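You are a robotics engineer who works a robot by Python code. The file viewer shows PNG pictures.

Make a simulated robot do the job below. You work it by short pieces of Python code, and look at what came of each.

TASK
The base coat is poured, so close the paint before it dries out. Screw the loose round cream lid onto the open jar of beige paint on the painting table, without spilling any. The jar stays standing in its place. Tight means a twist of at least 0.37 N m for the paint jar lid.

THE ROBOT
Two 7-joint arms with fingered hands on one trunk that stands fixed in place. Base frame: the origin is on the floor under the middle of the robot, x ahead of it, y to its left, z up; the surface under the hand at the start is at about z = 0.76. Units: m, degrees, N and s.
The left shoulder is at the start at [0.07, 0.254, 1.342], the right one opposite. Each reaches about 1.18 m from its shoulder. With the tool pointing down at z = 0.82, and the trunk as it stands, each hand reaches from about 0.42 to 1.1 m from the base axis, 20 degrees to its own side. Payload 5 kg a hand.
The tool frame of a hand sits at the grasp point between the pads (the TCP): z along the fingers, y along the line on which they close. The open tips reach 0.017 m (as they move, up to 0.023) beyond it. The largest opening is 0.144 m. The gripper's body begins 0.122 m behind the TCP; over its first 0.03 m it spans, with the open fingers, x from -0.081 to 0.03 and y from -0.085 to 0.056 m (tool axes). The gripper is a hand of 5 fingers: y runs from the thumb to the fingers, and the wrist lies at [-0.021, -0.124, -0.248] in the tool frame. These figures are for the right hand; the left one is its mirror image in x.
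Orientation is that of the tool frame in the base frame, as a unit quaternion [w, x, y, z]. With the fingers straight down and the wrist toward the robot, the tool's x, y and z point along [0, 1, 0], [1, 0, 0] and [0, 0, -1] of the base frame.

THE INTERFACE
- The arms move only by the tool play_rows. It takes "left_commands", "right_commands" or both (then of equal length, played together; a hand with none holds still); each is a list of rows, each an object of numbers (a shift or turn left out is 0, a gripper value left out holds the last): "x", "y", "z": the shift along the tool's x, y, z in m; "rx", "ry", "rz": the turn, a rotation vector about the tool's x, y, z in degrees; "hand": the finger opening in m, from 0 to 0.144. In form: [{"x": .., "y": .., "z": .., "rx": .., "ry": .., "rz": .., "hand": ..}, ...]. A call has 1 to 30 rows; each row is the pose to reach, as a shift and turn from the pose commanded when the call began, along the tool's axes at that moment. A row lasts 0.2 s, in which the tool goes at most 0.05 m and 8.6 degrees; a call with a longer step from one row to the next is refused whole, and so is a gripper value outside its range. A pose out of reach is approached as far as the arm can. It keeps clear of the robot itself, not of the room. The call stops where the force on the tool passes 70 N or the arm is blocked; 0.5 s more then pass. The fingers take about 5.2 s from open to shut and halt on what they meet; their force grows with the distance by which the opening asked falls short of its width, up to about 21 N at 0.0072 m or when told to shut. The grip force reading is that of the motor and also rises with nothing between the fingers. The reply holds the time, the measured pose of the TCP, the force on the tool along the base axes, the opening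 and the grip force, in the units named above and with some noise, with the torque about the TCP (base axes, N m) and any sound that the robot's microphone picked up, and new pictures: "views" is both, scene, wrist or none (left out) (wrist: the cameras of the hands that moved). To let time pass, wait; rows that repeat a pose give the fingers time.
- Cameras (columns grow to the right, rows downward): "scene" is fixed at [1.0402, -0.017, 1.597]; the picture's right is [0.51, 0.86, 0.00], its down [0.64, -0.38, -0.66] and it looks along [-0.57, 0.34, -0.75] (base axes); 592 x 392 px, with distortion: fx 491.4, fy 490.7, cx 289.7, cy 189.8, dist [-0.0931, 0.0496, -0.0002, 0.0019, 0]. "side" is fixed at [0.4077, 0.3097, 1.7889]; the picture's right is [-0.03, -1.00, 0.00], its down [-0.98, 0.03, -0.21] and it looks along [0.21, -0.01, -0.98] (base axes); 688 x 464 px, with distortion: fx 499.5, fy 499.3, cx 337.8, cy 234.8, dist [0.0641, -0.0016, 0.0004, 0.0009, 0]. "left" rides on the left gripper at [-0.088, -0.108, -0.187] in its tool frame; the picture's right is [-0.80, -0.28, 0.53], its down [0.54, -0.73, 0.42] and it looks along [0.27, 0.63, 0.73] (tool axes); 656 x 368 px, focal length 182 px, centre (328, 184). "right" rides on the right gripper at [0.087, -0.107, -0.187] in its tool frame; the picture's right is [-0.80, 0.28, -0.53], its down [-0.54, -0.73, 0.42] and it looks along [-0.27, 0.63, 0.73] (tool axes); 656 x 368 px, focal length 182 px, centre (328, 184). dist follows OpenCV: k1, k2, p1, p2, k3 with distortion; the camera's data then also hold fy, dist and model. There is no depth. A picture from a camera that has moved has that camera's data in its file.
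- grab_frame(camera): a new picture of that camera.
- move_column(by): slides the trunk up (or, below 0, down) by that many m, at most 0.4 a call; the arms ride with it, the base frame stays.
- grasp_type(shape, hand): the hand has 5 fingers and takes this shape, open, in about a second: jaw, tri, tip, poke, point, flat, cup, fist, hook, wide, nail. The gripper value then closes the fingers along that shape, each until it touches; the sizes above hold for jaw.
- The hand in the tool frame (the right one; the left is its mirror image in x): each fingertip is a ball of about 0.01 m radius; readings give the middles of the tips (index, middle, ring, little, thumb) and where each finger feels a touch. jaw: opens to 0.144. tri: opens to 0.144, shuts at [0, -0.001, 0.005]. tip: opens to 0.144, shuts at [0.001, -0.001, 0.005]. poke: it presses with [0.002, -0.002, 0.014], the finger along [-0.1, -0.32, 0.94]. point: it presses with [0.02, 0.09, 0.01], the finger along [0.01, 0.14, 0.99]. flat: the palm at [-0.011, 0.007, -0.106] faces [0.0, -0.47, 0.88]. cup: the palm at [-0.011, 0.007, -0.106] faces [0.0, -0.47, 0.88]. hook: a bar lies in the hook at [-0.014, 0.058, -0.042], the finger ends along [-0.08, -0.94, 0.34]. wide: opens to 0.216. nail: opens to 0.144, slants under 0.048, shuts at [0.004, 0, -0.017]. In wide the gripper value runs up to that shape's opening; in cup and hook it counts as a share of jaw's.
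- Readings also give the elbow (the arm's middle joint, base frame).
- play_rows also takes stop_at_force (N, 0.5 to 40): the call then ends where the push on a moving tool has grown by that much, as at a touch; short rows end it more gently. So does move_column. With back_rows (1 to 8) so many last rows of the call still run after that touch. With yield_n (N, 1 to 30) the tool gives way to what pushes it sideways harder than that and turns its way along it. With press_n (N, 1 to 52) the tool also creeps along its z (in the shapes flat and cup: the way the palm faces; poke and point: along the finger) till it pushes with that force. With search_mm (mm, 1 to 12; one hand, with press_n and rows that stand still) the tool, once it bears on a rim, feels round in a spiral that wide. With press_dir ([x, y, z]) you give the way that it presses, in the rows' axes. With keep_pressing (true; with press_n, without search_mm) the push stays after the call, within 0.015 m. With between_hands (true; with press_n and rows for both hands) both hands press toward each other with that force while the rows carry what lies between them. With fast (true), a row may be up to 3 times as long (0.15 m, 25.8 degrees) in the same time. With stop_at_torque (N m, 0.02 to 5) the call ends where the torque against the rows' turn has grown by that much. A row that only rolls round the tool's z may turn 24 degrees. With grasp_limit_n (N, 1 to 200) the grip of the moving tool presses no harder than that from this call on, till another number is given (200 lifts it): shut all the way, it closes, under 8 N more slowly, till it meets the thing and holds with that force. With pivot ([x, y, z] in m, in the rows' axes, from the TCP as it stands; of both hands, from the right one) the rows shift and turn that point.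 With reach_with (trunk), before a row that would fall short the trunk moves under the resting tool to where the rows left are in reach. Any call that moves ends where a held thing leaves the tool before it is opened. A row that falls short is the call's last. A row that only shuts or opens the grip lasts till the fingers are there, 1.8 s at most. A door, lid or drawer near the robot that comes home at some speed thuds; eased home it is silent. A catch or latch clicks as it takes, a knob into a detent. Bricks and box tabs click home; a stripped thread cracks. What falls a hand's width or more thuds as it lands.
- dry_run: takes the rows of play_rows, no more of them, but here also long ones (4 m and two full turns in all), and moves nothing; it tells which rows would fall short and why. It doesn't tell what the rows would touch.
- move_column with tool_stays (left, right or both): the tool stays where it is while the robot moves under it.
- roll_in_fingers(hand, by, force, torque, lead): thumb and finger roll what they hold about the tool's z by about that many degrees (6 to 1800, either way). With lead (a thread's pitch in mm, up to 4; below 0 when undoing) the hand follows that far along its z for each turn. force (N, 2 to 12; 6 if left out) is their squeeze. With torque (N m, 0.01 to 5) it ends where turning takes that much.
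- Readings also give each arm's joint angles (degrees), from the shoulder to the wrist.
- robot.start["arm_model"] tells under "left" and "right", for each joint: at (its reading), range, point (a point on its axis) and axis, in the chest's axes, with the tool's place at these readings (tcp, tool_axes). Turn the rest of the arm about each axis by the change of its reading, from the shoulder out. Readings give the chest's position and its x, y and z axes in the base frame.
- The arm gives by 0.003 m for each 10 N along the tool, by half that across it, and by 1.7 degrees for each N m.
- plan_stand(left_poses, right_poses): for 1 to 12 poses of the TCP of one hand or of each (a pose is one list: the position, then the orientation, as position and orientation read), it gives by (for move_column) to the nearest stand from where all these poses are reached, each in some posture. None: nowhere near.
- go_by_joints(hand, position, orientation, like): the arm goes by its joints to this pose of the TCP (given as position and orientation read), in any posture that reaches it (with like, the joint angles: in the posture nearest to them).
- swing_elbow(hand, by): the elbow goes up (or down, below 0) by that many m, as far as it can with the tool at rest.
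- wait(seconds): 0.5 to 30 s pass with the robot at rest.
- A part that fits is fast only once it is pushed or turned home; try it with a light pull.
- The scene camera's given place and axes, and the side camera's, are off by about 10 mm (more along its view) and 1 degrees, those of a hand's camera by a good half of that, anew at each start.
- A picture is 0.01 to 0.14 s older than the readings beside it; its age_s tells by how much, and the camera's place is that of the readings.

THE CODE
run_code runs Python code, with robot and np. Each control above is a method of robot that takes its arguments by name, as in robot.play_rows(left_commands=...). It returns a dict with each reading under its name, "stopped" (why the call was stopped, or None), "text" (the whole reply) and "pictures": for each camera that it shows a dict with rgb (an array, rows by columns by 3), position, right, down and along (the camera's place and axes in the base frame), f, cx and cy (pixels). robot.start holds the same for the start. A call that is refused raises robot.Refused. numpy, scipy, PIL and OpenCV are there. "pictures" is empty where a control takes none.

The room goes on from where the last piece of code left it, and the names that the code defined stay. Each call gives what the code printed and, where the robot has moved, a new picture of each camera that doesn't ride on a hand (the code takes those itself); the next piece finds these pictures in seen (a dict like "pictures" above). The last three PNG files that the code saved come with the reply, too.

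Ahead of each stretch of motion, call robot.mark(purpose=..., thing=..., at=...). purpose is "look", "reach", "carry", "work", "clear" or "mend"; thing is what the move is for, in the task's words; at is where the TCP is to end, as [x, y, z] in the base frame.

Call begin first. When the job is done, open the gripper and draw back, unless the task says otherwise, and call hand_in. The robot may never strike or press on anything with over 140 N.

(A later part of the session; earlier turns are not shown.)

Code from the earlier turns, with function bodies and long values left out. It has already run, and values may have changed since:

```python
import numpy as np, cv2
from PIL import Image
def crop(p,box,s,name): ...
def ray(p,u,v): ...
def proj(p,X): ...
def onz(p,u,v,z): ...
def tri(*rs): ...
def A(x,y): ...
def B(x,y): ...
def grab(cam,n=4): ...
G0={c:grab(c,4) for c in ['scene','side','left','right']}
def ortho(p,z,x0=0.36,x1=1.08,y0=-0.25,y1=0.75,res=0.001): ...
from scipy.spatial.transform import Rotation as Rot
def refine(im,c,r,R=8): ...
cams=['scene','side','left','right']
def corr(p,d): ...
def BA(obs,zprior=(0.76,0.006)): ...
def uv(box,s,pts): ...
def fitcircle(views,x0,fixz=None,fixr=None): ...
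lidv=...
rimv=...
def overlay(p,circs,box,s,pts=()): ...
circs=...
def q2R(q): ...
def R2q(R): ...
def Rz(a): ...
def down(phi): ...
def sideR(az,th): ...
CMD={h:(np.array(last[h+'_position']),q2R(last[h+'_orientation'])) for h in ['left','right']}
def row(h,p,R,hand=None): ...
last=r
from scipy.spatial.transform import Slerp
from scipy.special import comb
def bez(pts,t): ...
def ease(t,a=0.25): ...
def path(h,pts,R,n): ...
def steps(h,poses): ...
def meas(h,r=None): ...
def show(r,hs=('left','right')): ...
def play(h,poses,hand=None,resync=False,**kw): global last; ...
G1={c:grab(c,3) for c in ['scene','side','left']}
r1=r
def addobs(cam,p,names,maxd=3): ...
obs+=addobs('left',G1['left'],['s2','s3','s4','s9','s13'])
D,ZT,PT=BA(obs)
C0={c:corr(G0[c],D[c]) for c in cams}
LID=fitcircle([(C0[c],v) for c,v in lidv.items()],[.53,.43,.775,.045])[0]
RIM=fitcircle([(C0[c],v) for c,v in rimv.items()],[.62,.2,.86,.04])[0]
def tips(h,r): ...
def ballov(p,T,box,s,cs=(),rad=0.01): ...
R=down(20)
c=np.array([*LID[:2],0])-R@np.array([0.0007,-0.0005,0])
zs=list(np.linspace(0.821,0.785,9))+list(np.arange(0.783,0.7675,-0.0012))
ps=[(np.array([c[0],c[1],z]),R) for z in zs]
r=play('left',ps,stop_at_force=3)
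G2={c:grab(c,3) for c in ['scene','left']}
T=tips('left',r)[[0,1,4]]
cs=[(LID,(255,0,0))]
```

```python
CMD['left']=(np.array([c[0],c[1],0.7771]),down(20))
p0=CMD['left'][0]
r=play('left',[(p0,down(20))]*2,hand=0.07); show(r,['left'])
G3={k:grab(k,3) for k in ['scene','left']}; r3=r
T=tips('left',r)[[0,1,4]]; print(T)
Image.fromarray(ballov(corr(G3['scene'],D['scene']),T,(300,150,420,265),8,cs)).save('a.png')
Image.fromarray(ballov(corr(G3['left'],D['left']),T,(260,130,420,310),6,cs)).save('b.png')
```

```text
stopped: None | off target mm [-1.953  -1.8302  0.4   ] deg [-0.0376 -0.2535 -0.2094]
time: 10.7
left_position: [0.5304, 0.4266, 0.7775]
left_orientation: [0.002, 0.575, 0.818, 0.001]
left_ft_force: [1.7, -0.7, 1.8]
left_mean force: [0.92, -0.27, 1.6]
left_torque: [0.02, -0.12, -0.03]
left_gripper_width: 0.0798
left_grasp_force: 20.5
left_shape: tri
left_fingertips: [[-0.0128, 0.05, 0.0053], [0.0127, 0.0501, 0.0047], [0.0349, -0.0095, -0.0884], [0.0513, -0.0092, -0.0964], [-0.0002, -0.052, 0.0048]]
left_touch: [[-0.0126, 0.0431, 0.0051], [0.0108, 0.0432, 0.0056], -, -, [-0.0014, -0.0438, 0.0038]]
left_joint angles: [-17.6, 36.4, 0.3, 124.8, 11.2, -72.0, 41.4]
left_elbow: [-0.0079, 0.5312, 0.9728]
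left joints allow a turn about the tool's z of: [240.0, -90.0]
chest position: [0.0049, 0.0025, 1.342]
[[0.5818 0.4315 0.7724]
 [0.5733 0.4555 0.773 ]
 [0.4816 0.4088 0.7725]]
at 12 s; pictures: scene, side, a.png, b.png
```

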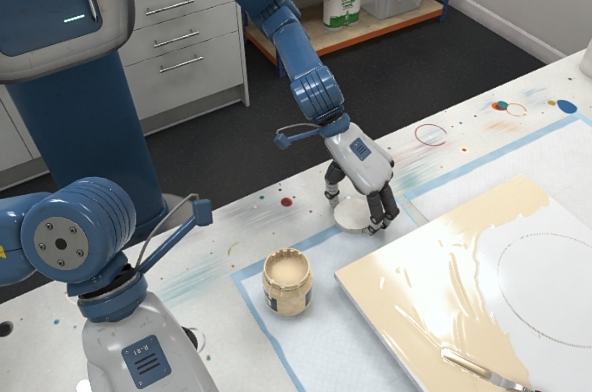

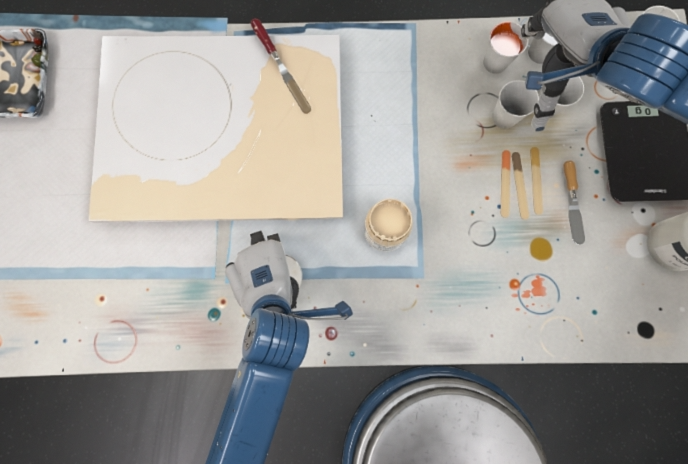

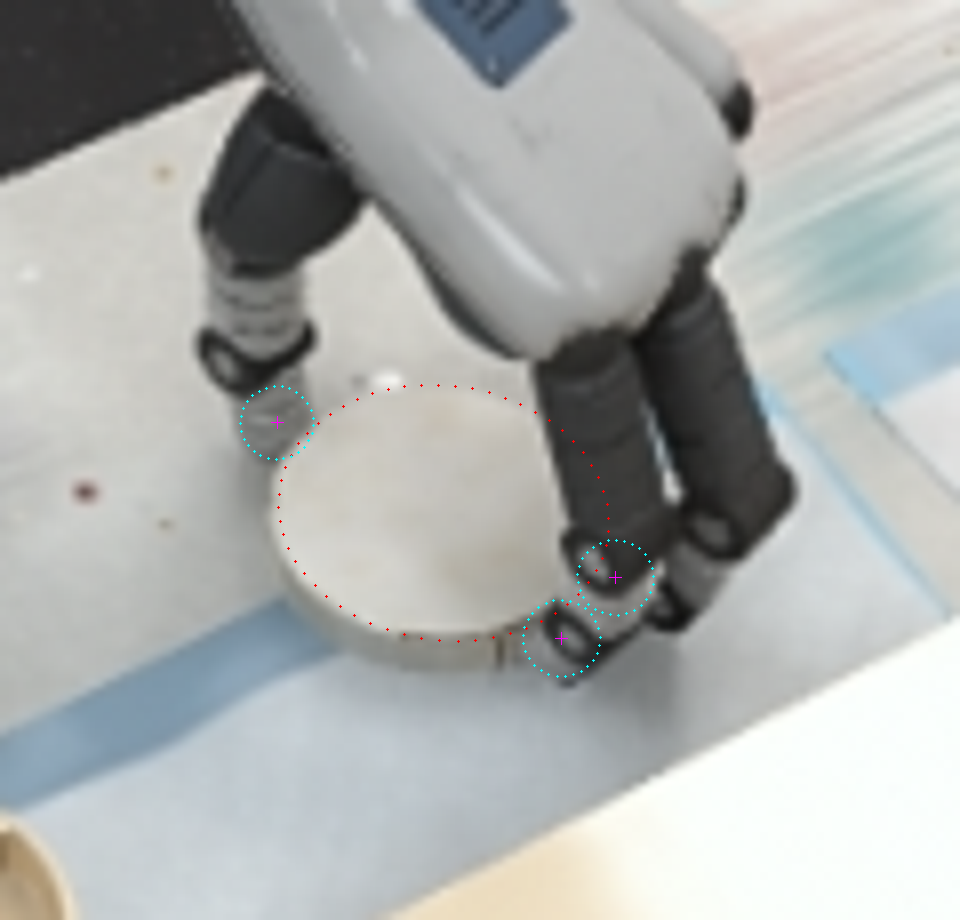

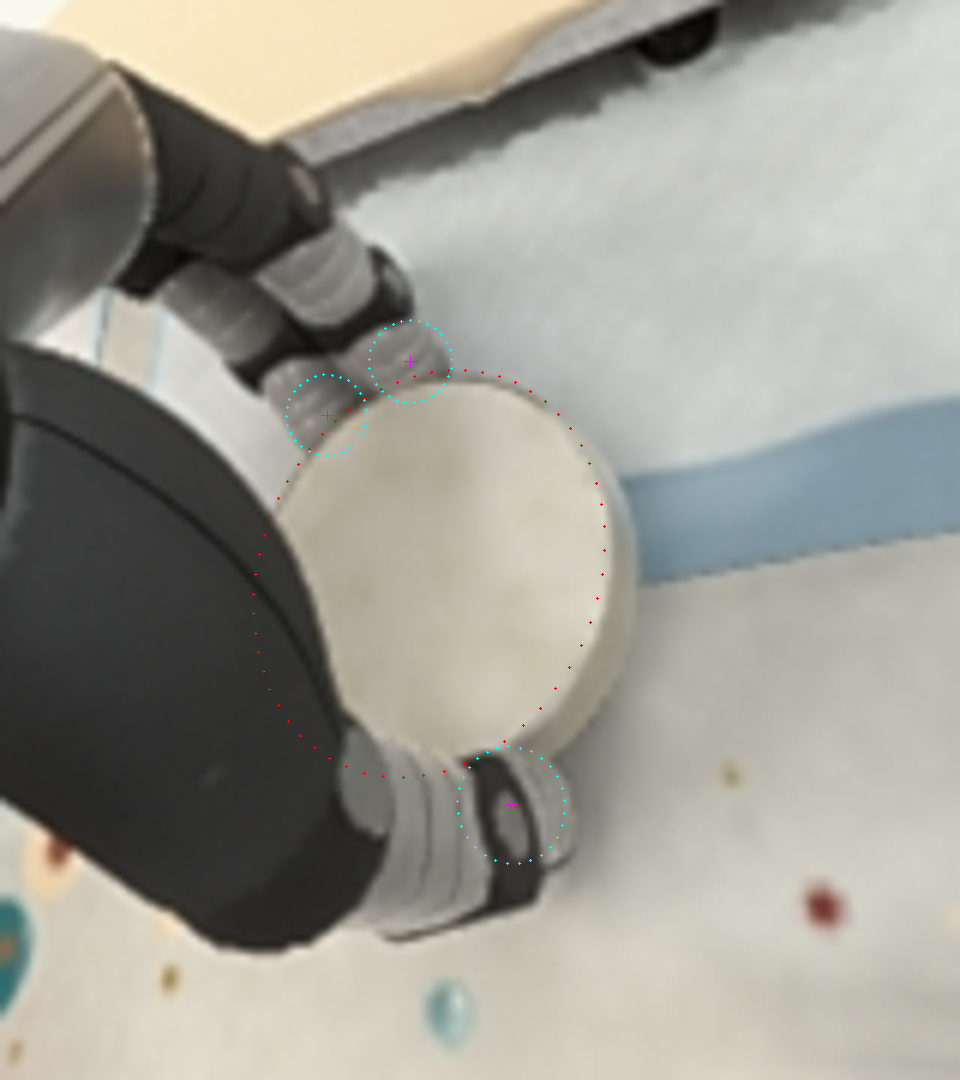

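```python
G3['side']=grab('side',3)
a=ortho(corr(G1['side'],D['side']),ZT,x0=.45,x1=1.25,y0=0.05,y1=1.0); b=ortho(corr(G3['side'],D['side']),ZT,x0=.45,x1=1.25,y0=0.05,y1=1.0)
Image.fromarray(np.vstack([a,b])).save('a.png')
Image.fromarray(np.vstack([G2['scene']['rgb'][90:,200:],G3['scene']['rgb'][90:,200:]])).resize((392*3,604*3),Image.BICUBIC).save('b.png')
Image.fromarray(np.vstack([G2['left']['rgb'],G3['left']['rgb']])).resize((656*2,736*2),Image.BICUBIC).save('c.png')
```

```text
at 12 s; pictures: a.png, b.png, c.png
```

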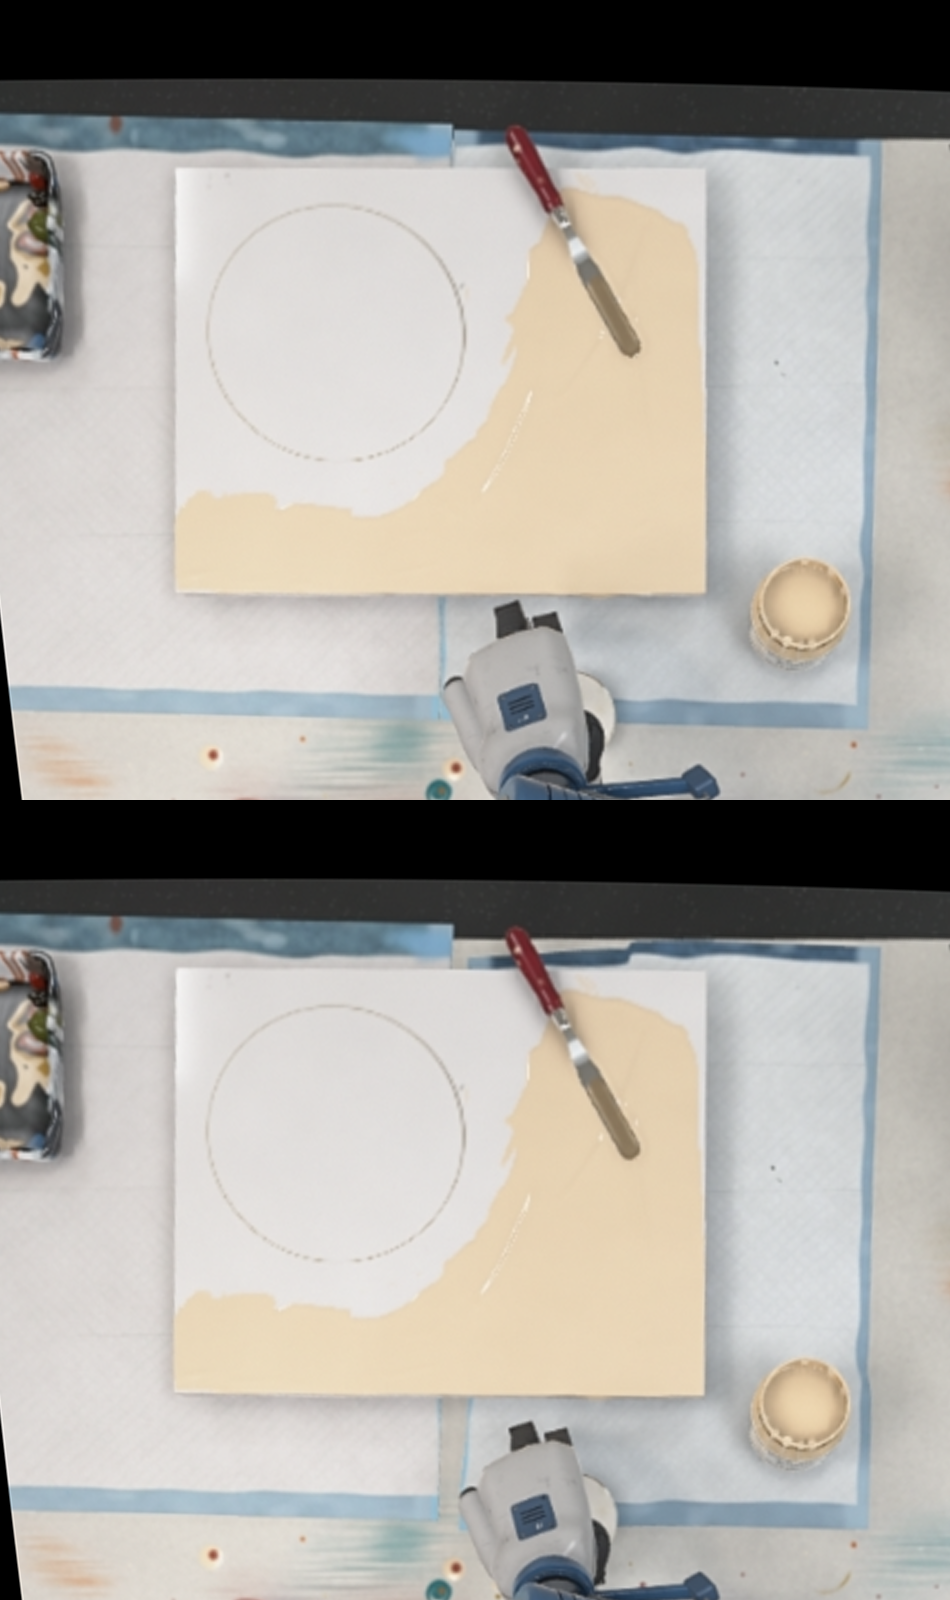

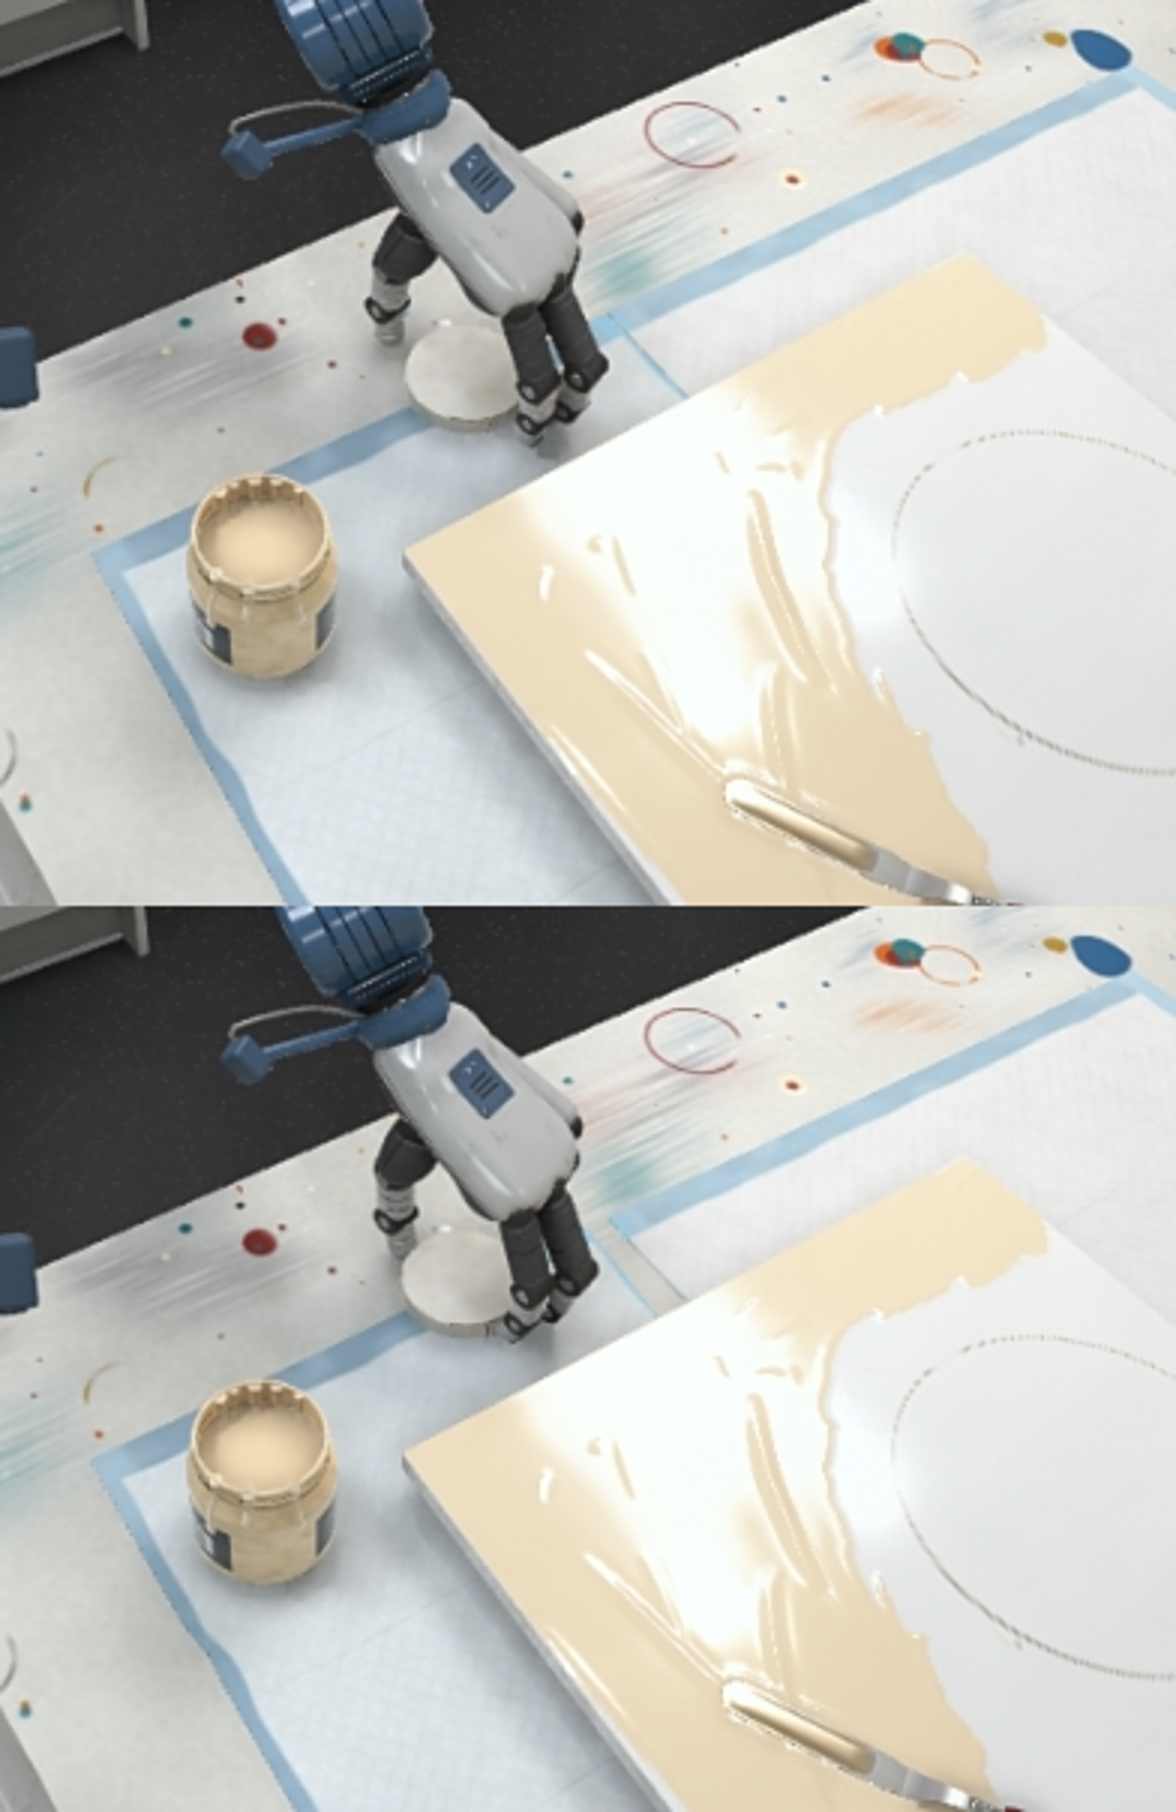

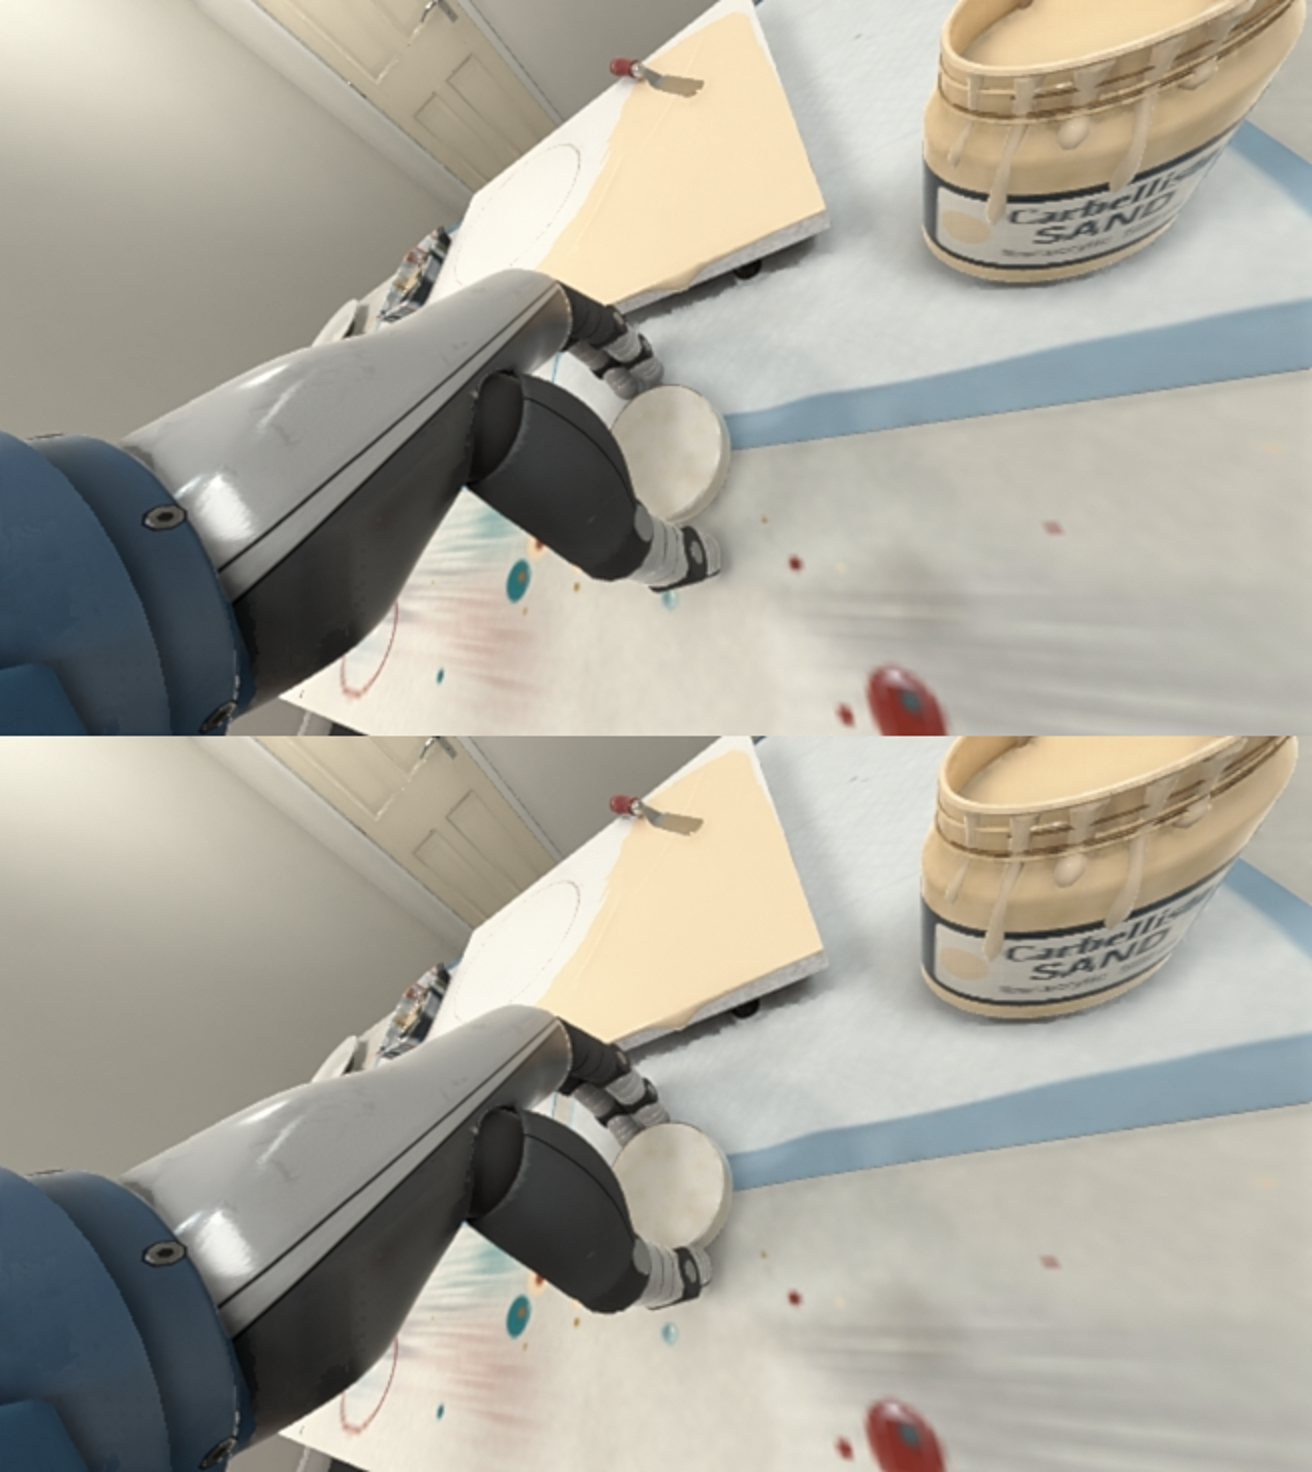

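```python
J=RIM[:2].copy()
robot.mark(purpose="carry",thing="cream lid",at=[float(J[0]),float(J[1]),0.875])
ps=[(p0+[0,0,dz],down(20)) for dz in [0.002,0.005,0.009,0.013,0.017]]
r=play('left',ps); show(r,['left'])
G4={k:grab(k,3) for k in ['scene','left']}; r4=r
T=tips('left',r)[[0,1,4]]; print(T)
crop(G4['scene'],(300,150,420,265),8,'a.png')
crop(G4['left'],(260,110,460,310),5,'b.png')
```

```text
stopped: None | off target mm [-0.853  -1.3302 -1.1   ] deg [-0.0657 -0.0939 -0.0497]
time: 13.0
left_position: [0.5315, 0.4271, 0.793]
left_orientation: [0.001, 0.574, 0.819, 0.0]
left_ft_force: [0.2, -0.4, 0.0]
left_torque: [-0.01, -0.02, -0.02]
left_gripper_width: 0.0798
left_grasp_force: 20.9
left_shape: tri
left_fingertips: [[-0.0128, 0.05, 0.0053], [0.0127, 0.0501, 0.0047], [0.0348, -0.0066, -0.0926], [0.0523, -0.0084, -0.1], [-0.0002, -0.052, 0.0048]]
left_touch: [[-0.012, 0.042, 0.0055], [0.0111, 0.043, 0.0045], -, -, [-0.0015, -0.0439, 0.0051]]
left_joint angles: [-17.0, 37.0, 0.9, 126.4, 12.3, -74.2, 41.3]
left_elbow: [-0.0062, 0.5383, 0.9733]
left joints allow a turn about the tool's z of: [240.0, -90.0]
chest position: [0.0049, 0.0027, 1.342]
[[0.5829 0.4321 0.7878]
 [0.5743 0.4561 0.7883]
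 [0.4827 0.4092 0.7881]]
at 13 s; pictures: scene, side, a.png, b.png
```

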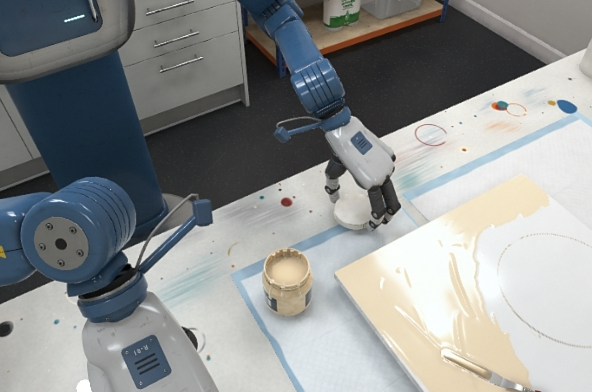

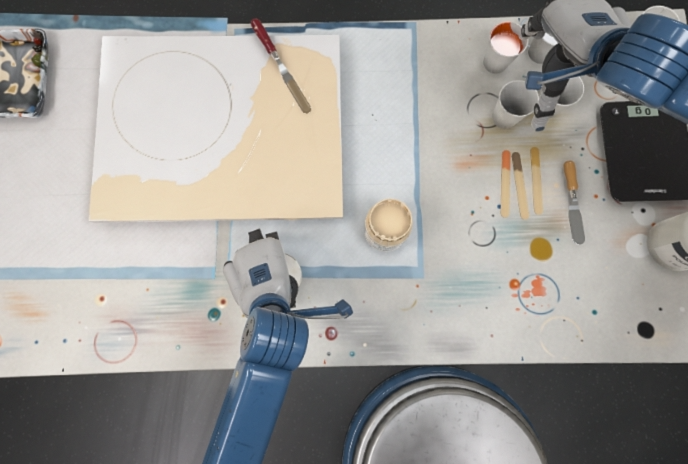

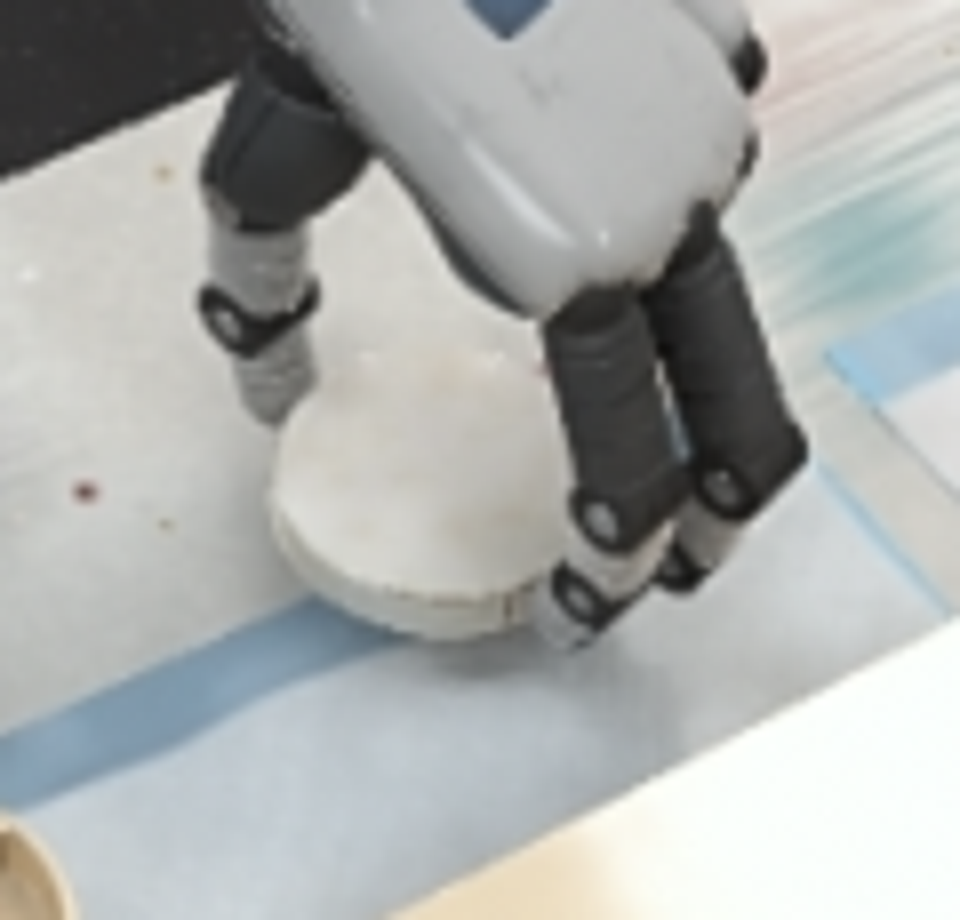

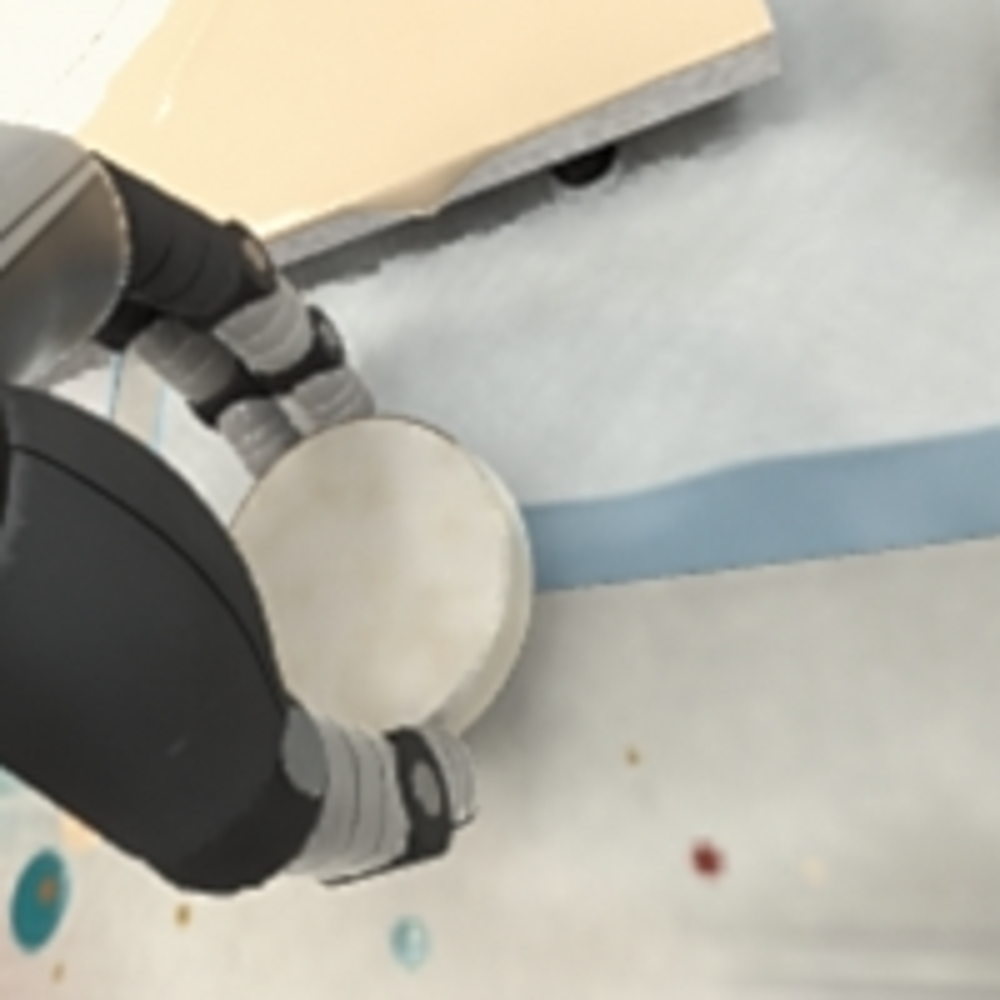

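```python
G4['side']=grab('side',3)
def intool(p,r,h='left'):
    o,R=meas(h,r); q=dict(p); q['position']=R.T@(p['position']-o)
    for k in ['right','down','along']: q[k]=R.T@p[k]
    return q
V4={k:intool(corr(G4[k],D[k]),r4) for k in G4}
V0={k:intool(corr(G0[k],D[k]),robot.start) for k in ['scene','side','left']}
def S(x,y): return ray(V4['scene'],*uv((300,150),8,[(x,y)])[0])
def L(x,y): return ray(V4['left'],*uv((260,110),5,[(x,y)])[0])
print('idx PIP cap',tri(S(600,520),L(253,256)))
print('idx DIP cap',tri(S(578,600),L(327,332)))
print('thumb IP cap',tri(S(225,320),L(423,790)))
print('idx base',tri(S(575,315),L(110,185)))
crop(G4['scene'],(265,60,425,240),6,'a.png')
crop(G4['side'],(200,210,370,380),6,'b.png')
```

```text
idx PIP cap (array([-0.0263,  0.0599, -0.0504]), [np.float64(0.00014534737398230716), np.float64(0.00014534737398228144)])
idx DIP cap (array([-0.0246,  0.0573, -0.0146]), [np.float64(0.0003579010844160928), np.float64(0.000357901084416144)])
thumb IP cap (array([-0.0119, -0.0643, -0.0246]), [np.float64(0.0002204146920573634), np.float64(0.0002204146920573688)])
idx base (array([-0.0224,  0.0407, -0.1049]), [np.float64(0.0033234636507079706), np.float64(0.0033234636507080313)])
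at 13 s; pictures: a.png, b.png
```

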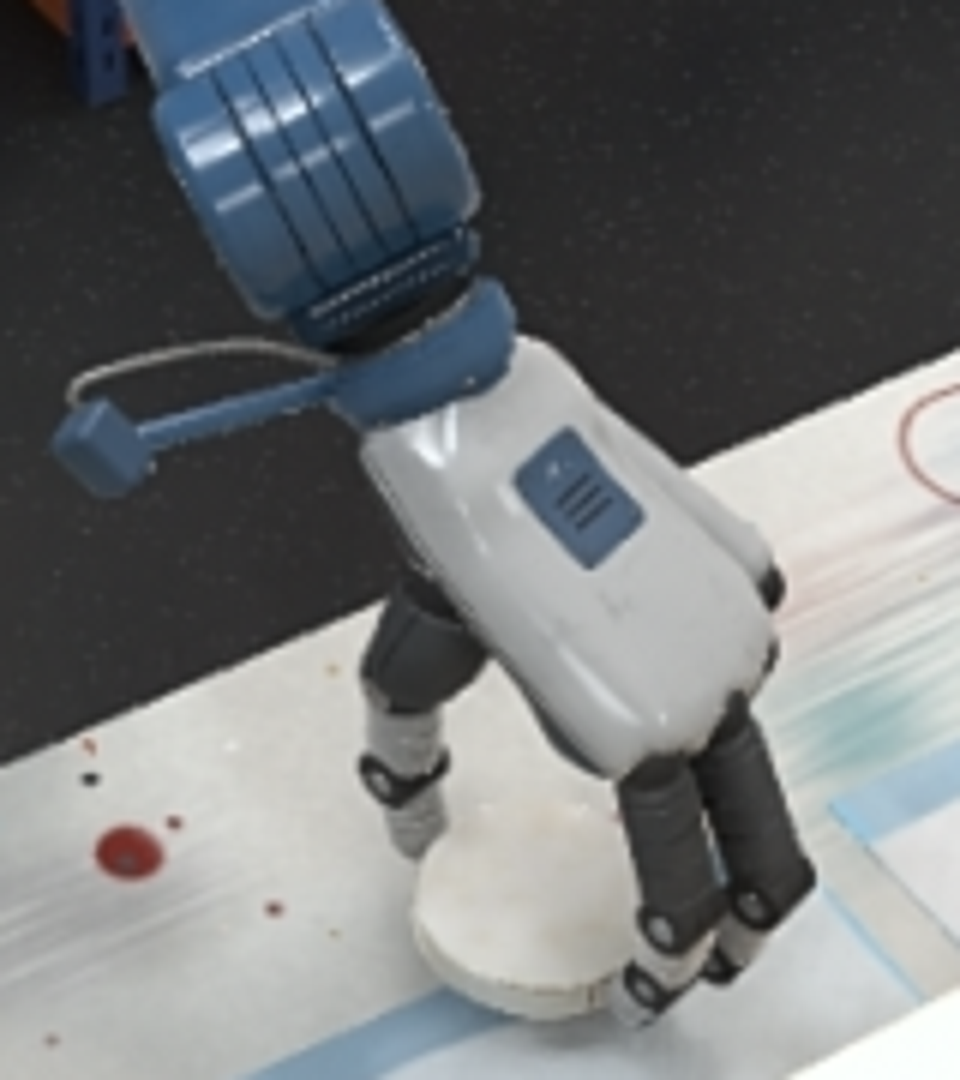

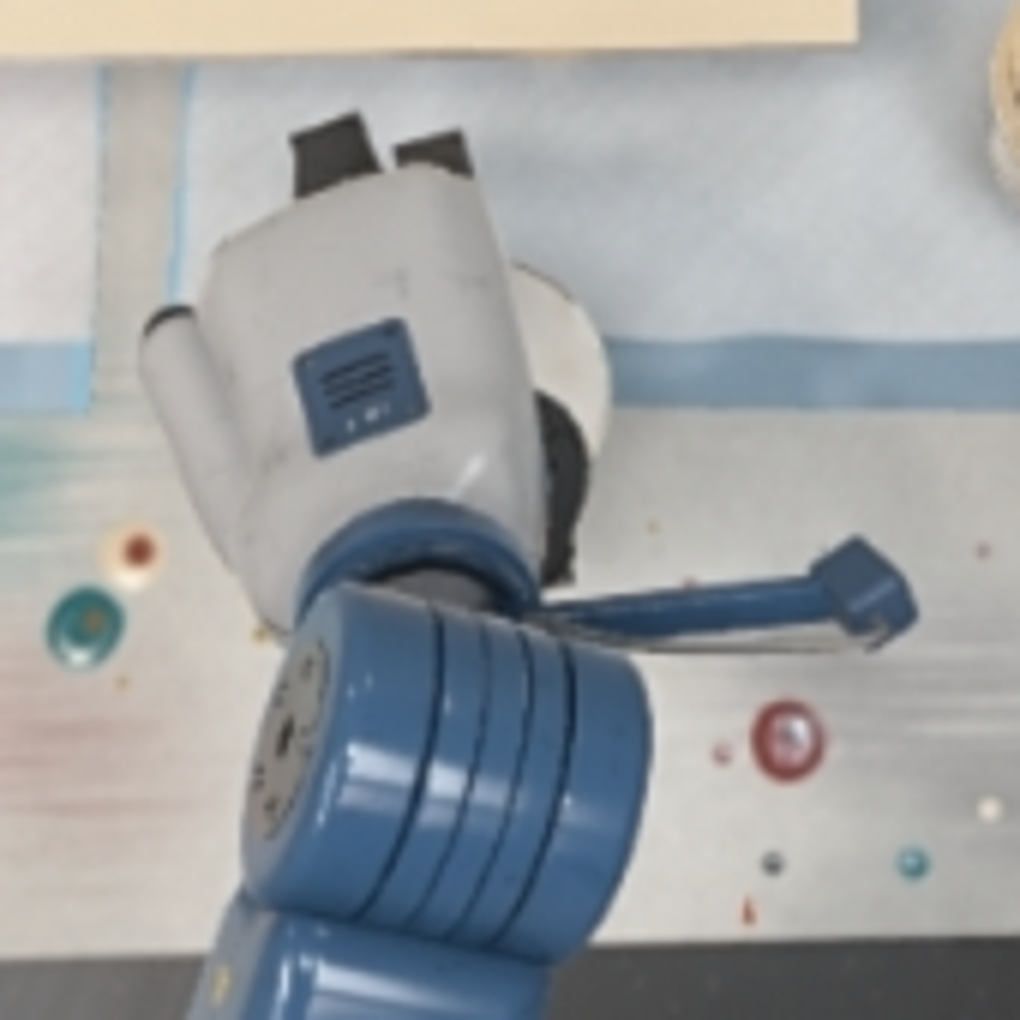

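```python
def handmodel(shape='tri',op=0.0,right=False):
    # op: extra half opening beyond the 88 mm grip
    ch=[[(-0.013,0.050+op,0.005,.0105),(-0.014,0.058+op*.85,-0.015,.011),(-0.015,0.060+op*.6,-0.050,.0125),(-0.015,0.038,-0.108,.016)],
        [(0.013,0.05+op,0.005,.0105),(0.012,0.064+op*.85,-0.011,.011),(0.011,0.072+op*.6,-0.046,.0125),(0.010,0.042,-0.103,.014)],
        [(0,-0.052-op,0.005,.0115),(0,-0.064-op*.7,-0.025,.013),(0,-0.058-op*.4,-0.068,.016),(-0.003,-0.045,-0.1,.021),(0,-0.03,-0.125,.02)],
        [(-0.014,0.032,-0.113,.018),(-0.008,-0.045,-0.158,.023)],[(0.012,0.035,-0.113,.018),(0.02,-0.045,-0.158,.025)],[(0.037,0.03,-0.115,.018),(0.045,-0.045,-0.158,.023)],
        [(0.069,0.012,-0.112,.013),(0.055,-0.045,-0.15,.018)],
        [(0.021,-0.07,-0.18,.036),(0.021,-0.124,-0.248,.055)],[(0,-0.085,-0.195,.008),(-0.092,-0.116,-0.197,.008)],[(-0.092,-0.116,-0.197,.02)]*2]
    if shape=='tri':
        ch+=[[(0.037,0.033,-0.108,.013),(0.036,0.012,-0.052,.0125),(0.035,-0.018,-0.066,.011),(0.035,-0.008,-0.09,.01)],
             [(0.069,0.012,-0.112,.013),(0.06,-0.005,-0.058,.0125),(0.054,-0.028,-0.078,.011),(0.052,-0.009,-0.095,.01)]]
    else:
        ch+=[[(0.039,0.05+op,0.0,.0105),(0.039,0.06+op*.85,-0.018,.011),(0.038,0.064+op*.6,-0.052,.0125),(0.037,0.033,-0.108,.013)],
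             [(0.061,0.045+op,-0.021,.0105),(0.063,0.05+op*.85,-0.04,.011),(0.066,0.045+op*.6,-0.07,.0125),(0.069,0.012,-0.112,.013)]]
    out=[]
    for c in ch:
        c=np.array(c)
        for a,b in zip(c,c[1:]):
            n=max(2,int(np.linalg.norm(a[:3]-b[:3])/0.007)); out+=list(np.linspace(a,b,n))
    out=np.array(out)
    if right: out[:,0]*=-1
    return out
def modelov(p,M,box,s):
    im=overlay(p,[],box,s); mask=np.zeros(im.shape[:2],np.uint8)
    q=(proj(p,M[:,:3])-np.array(box[:2])+.5)*s-.5
    for a,m in zip(q,M):
        cv2.circle(mask,(int(a[0]),int(a[1])),int(m[3]*p['f']*s/((m[:3]-p['position'])@p['along'])),255,-1)
    cv2.drawContours(im,cv2.findContours(mask,cv2.RETR_LIST,cv2.CHAIN_APPROX_NONE)[0],-1,(255,0,0),1); return im
Image.fromarray(modelov(V4['scene'],handmodel(),(265,60,425,240),6)).save('a.png')
Image.fromarray(modelov(V4['side'],handmodel(),(200,210,370,380),6)).save('b.png')
def world(M,p,R): return np.c_[M[:,:3]@R.T+p,M[:,3]]
def clear(Aa,Bb):
    d=np.linalg.norm(Aa[:,None,:3]-Bb[None,:,:3],axis=2)-Aa[:,None,3]-Bb[None,:,3]; return d.min()
phis=np.arange(100,-221,-20)
print(phis)
for shape in ['tri','jaw']:
  MR=handmodel(shape,0.002,True)
  for th in [10,15,20,25,30,35]:
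    R=sideR(90,th); W=world(MR,np.zeros(3),R)
    z=0.766-(W[:,2]-W[:,3]).min()
    p=np.array([*J,z])-np.array([0,0.005,0]); W=world(MR,p,R)
    body=W[(MR[:,2]<-0.035)&(W[:,2]<0.87)]
    print(shape,th,'z',round(z,3),'jar gap',round(((np.linalg.norm(body[:,:2]-J,axis=1)-body[:,3]).min()-.045)*1000),[int(1000*clear(W,world(handmodel(),np.array([*J,0.869]),down(a)))) for a in phis])
```

```text
[ 100   80   60   40   20    0  -20  -40  -60  -80 -100 -120 -140 -160
 -180 -200 -220]
tri 10 z 0.828 jar gap 6 [24, 29, 19, 11, 3, 1, 1, 1, 6, 15, 23, 15, 14, 7, 1, 0, 3]
tri 15 z 0.821 jar gap 8 [22, 28, 20, 15, 9, 5, 4, 4, 7, 13, 23, 17, 16, 12, 6, 3, 4]
tri 20 z 0.815 jar gap 10 [20, 26, 19, 16, 14, 8, 6, 6, 7, 12, 21, 18, 18, 18, 12, 6, 6]
tri 25 z 0.808 jar gap 11 [18, 23, 17, 17, 19, 11, 8, 8, 6, 9, 18, 16, 17, 19, 16, 9, 6]
tri 30 z 0.801 jar gap 12 [13, 20, 15, 18, 23, 14, 8, 7, 5, 6, 12, 13, 14, 20, 20, 11, 5]
tri 35 z 0.794 jar gap 11 [7, 13, 12, 15, 24, 16, 7, 5, 3, 2, 6, 10, 11, 19, 22, 12, 4]
jaw 10 z 0.833 jar gap 17 [22, 28, 16, 7, -1, -3, -3, -2, 4, 12, 20, 12, 9, 2, -3, -4, 0]
jaw 15 z 0.83 jar gap 16 [20, 25, 15, 9, 1, -2, -1, -2, 2, 9, 19, 11, 10, 5, -1, -3, 0]
jaw 20 z 0.827 jar gap 15 [17, 22, 14, 8, 4, 0, 0, -1, 0, 6, 17, 10, 10, 8, 1, -2, 0]
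jaw 25 z 0.823 jar gap 14 [14, 18, 11, 7, 7, 0, 0, -1, -2, 3, 14, 9, 8, 9, 4, -2, 0]
jaw 30 z 0.819 jar gap 12 [8, 14, 8, 6, 9, 1, 0, -1, -6, 0, 9, 5, 4, 8, 6, -1, -1]
jaw 35 z 0.814 jar gap 11 [1, 10, 4, 5, 10, 1, -1, -2, -9, -2, 1, 1, 0, 7, 7, -1, -4]
at 13 s; pictures: a.png, b.png
```

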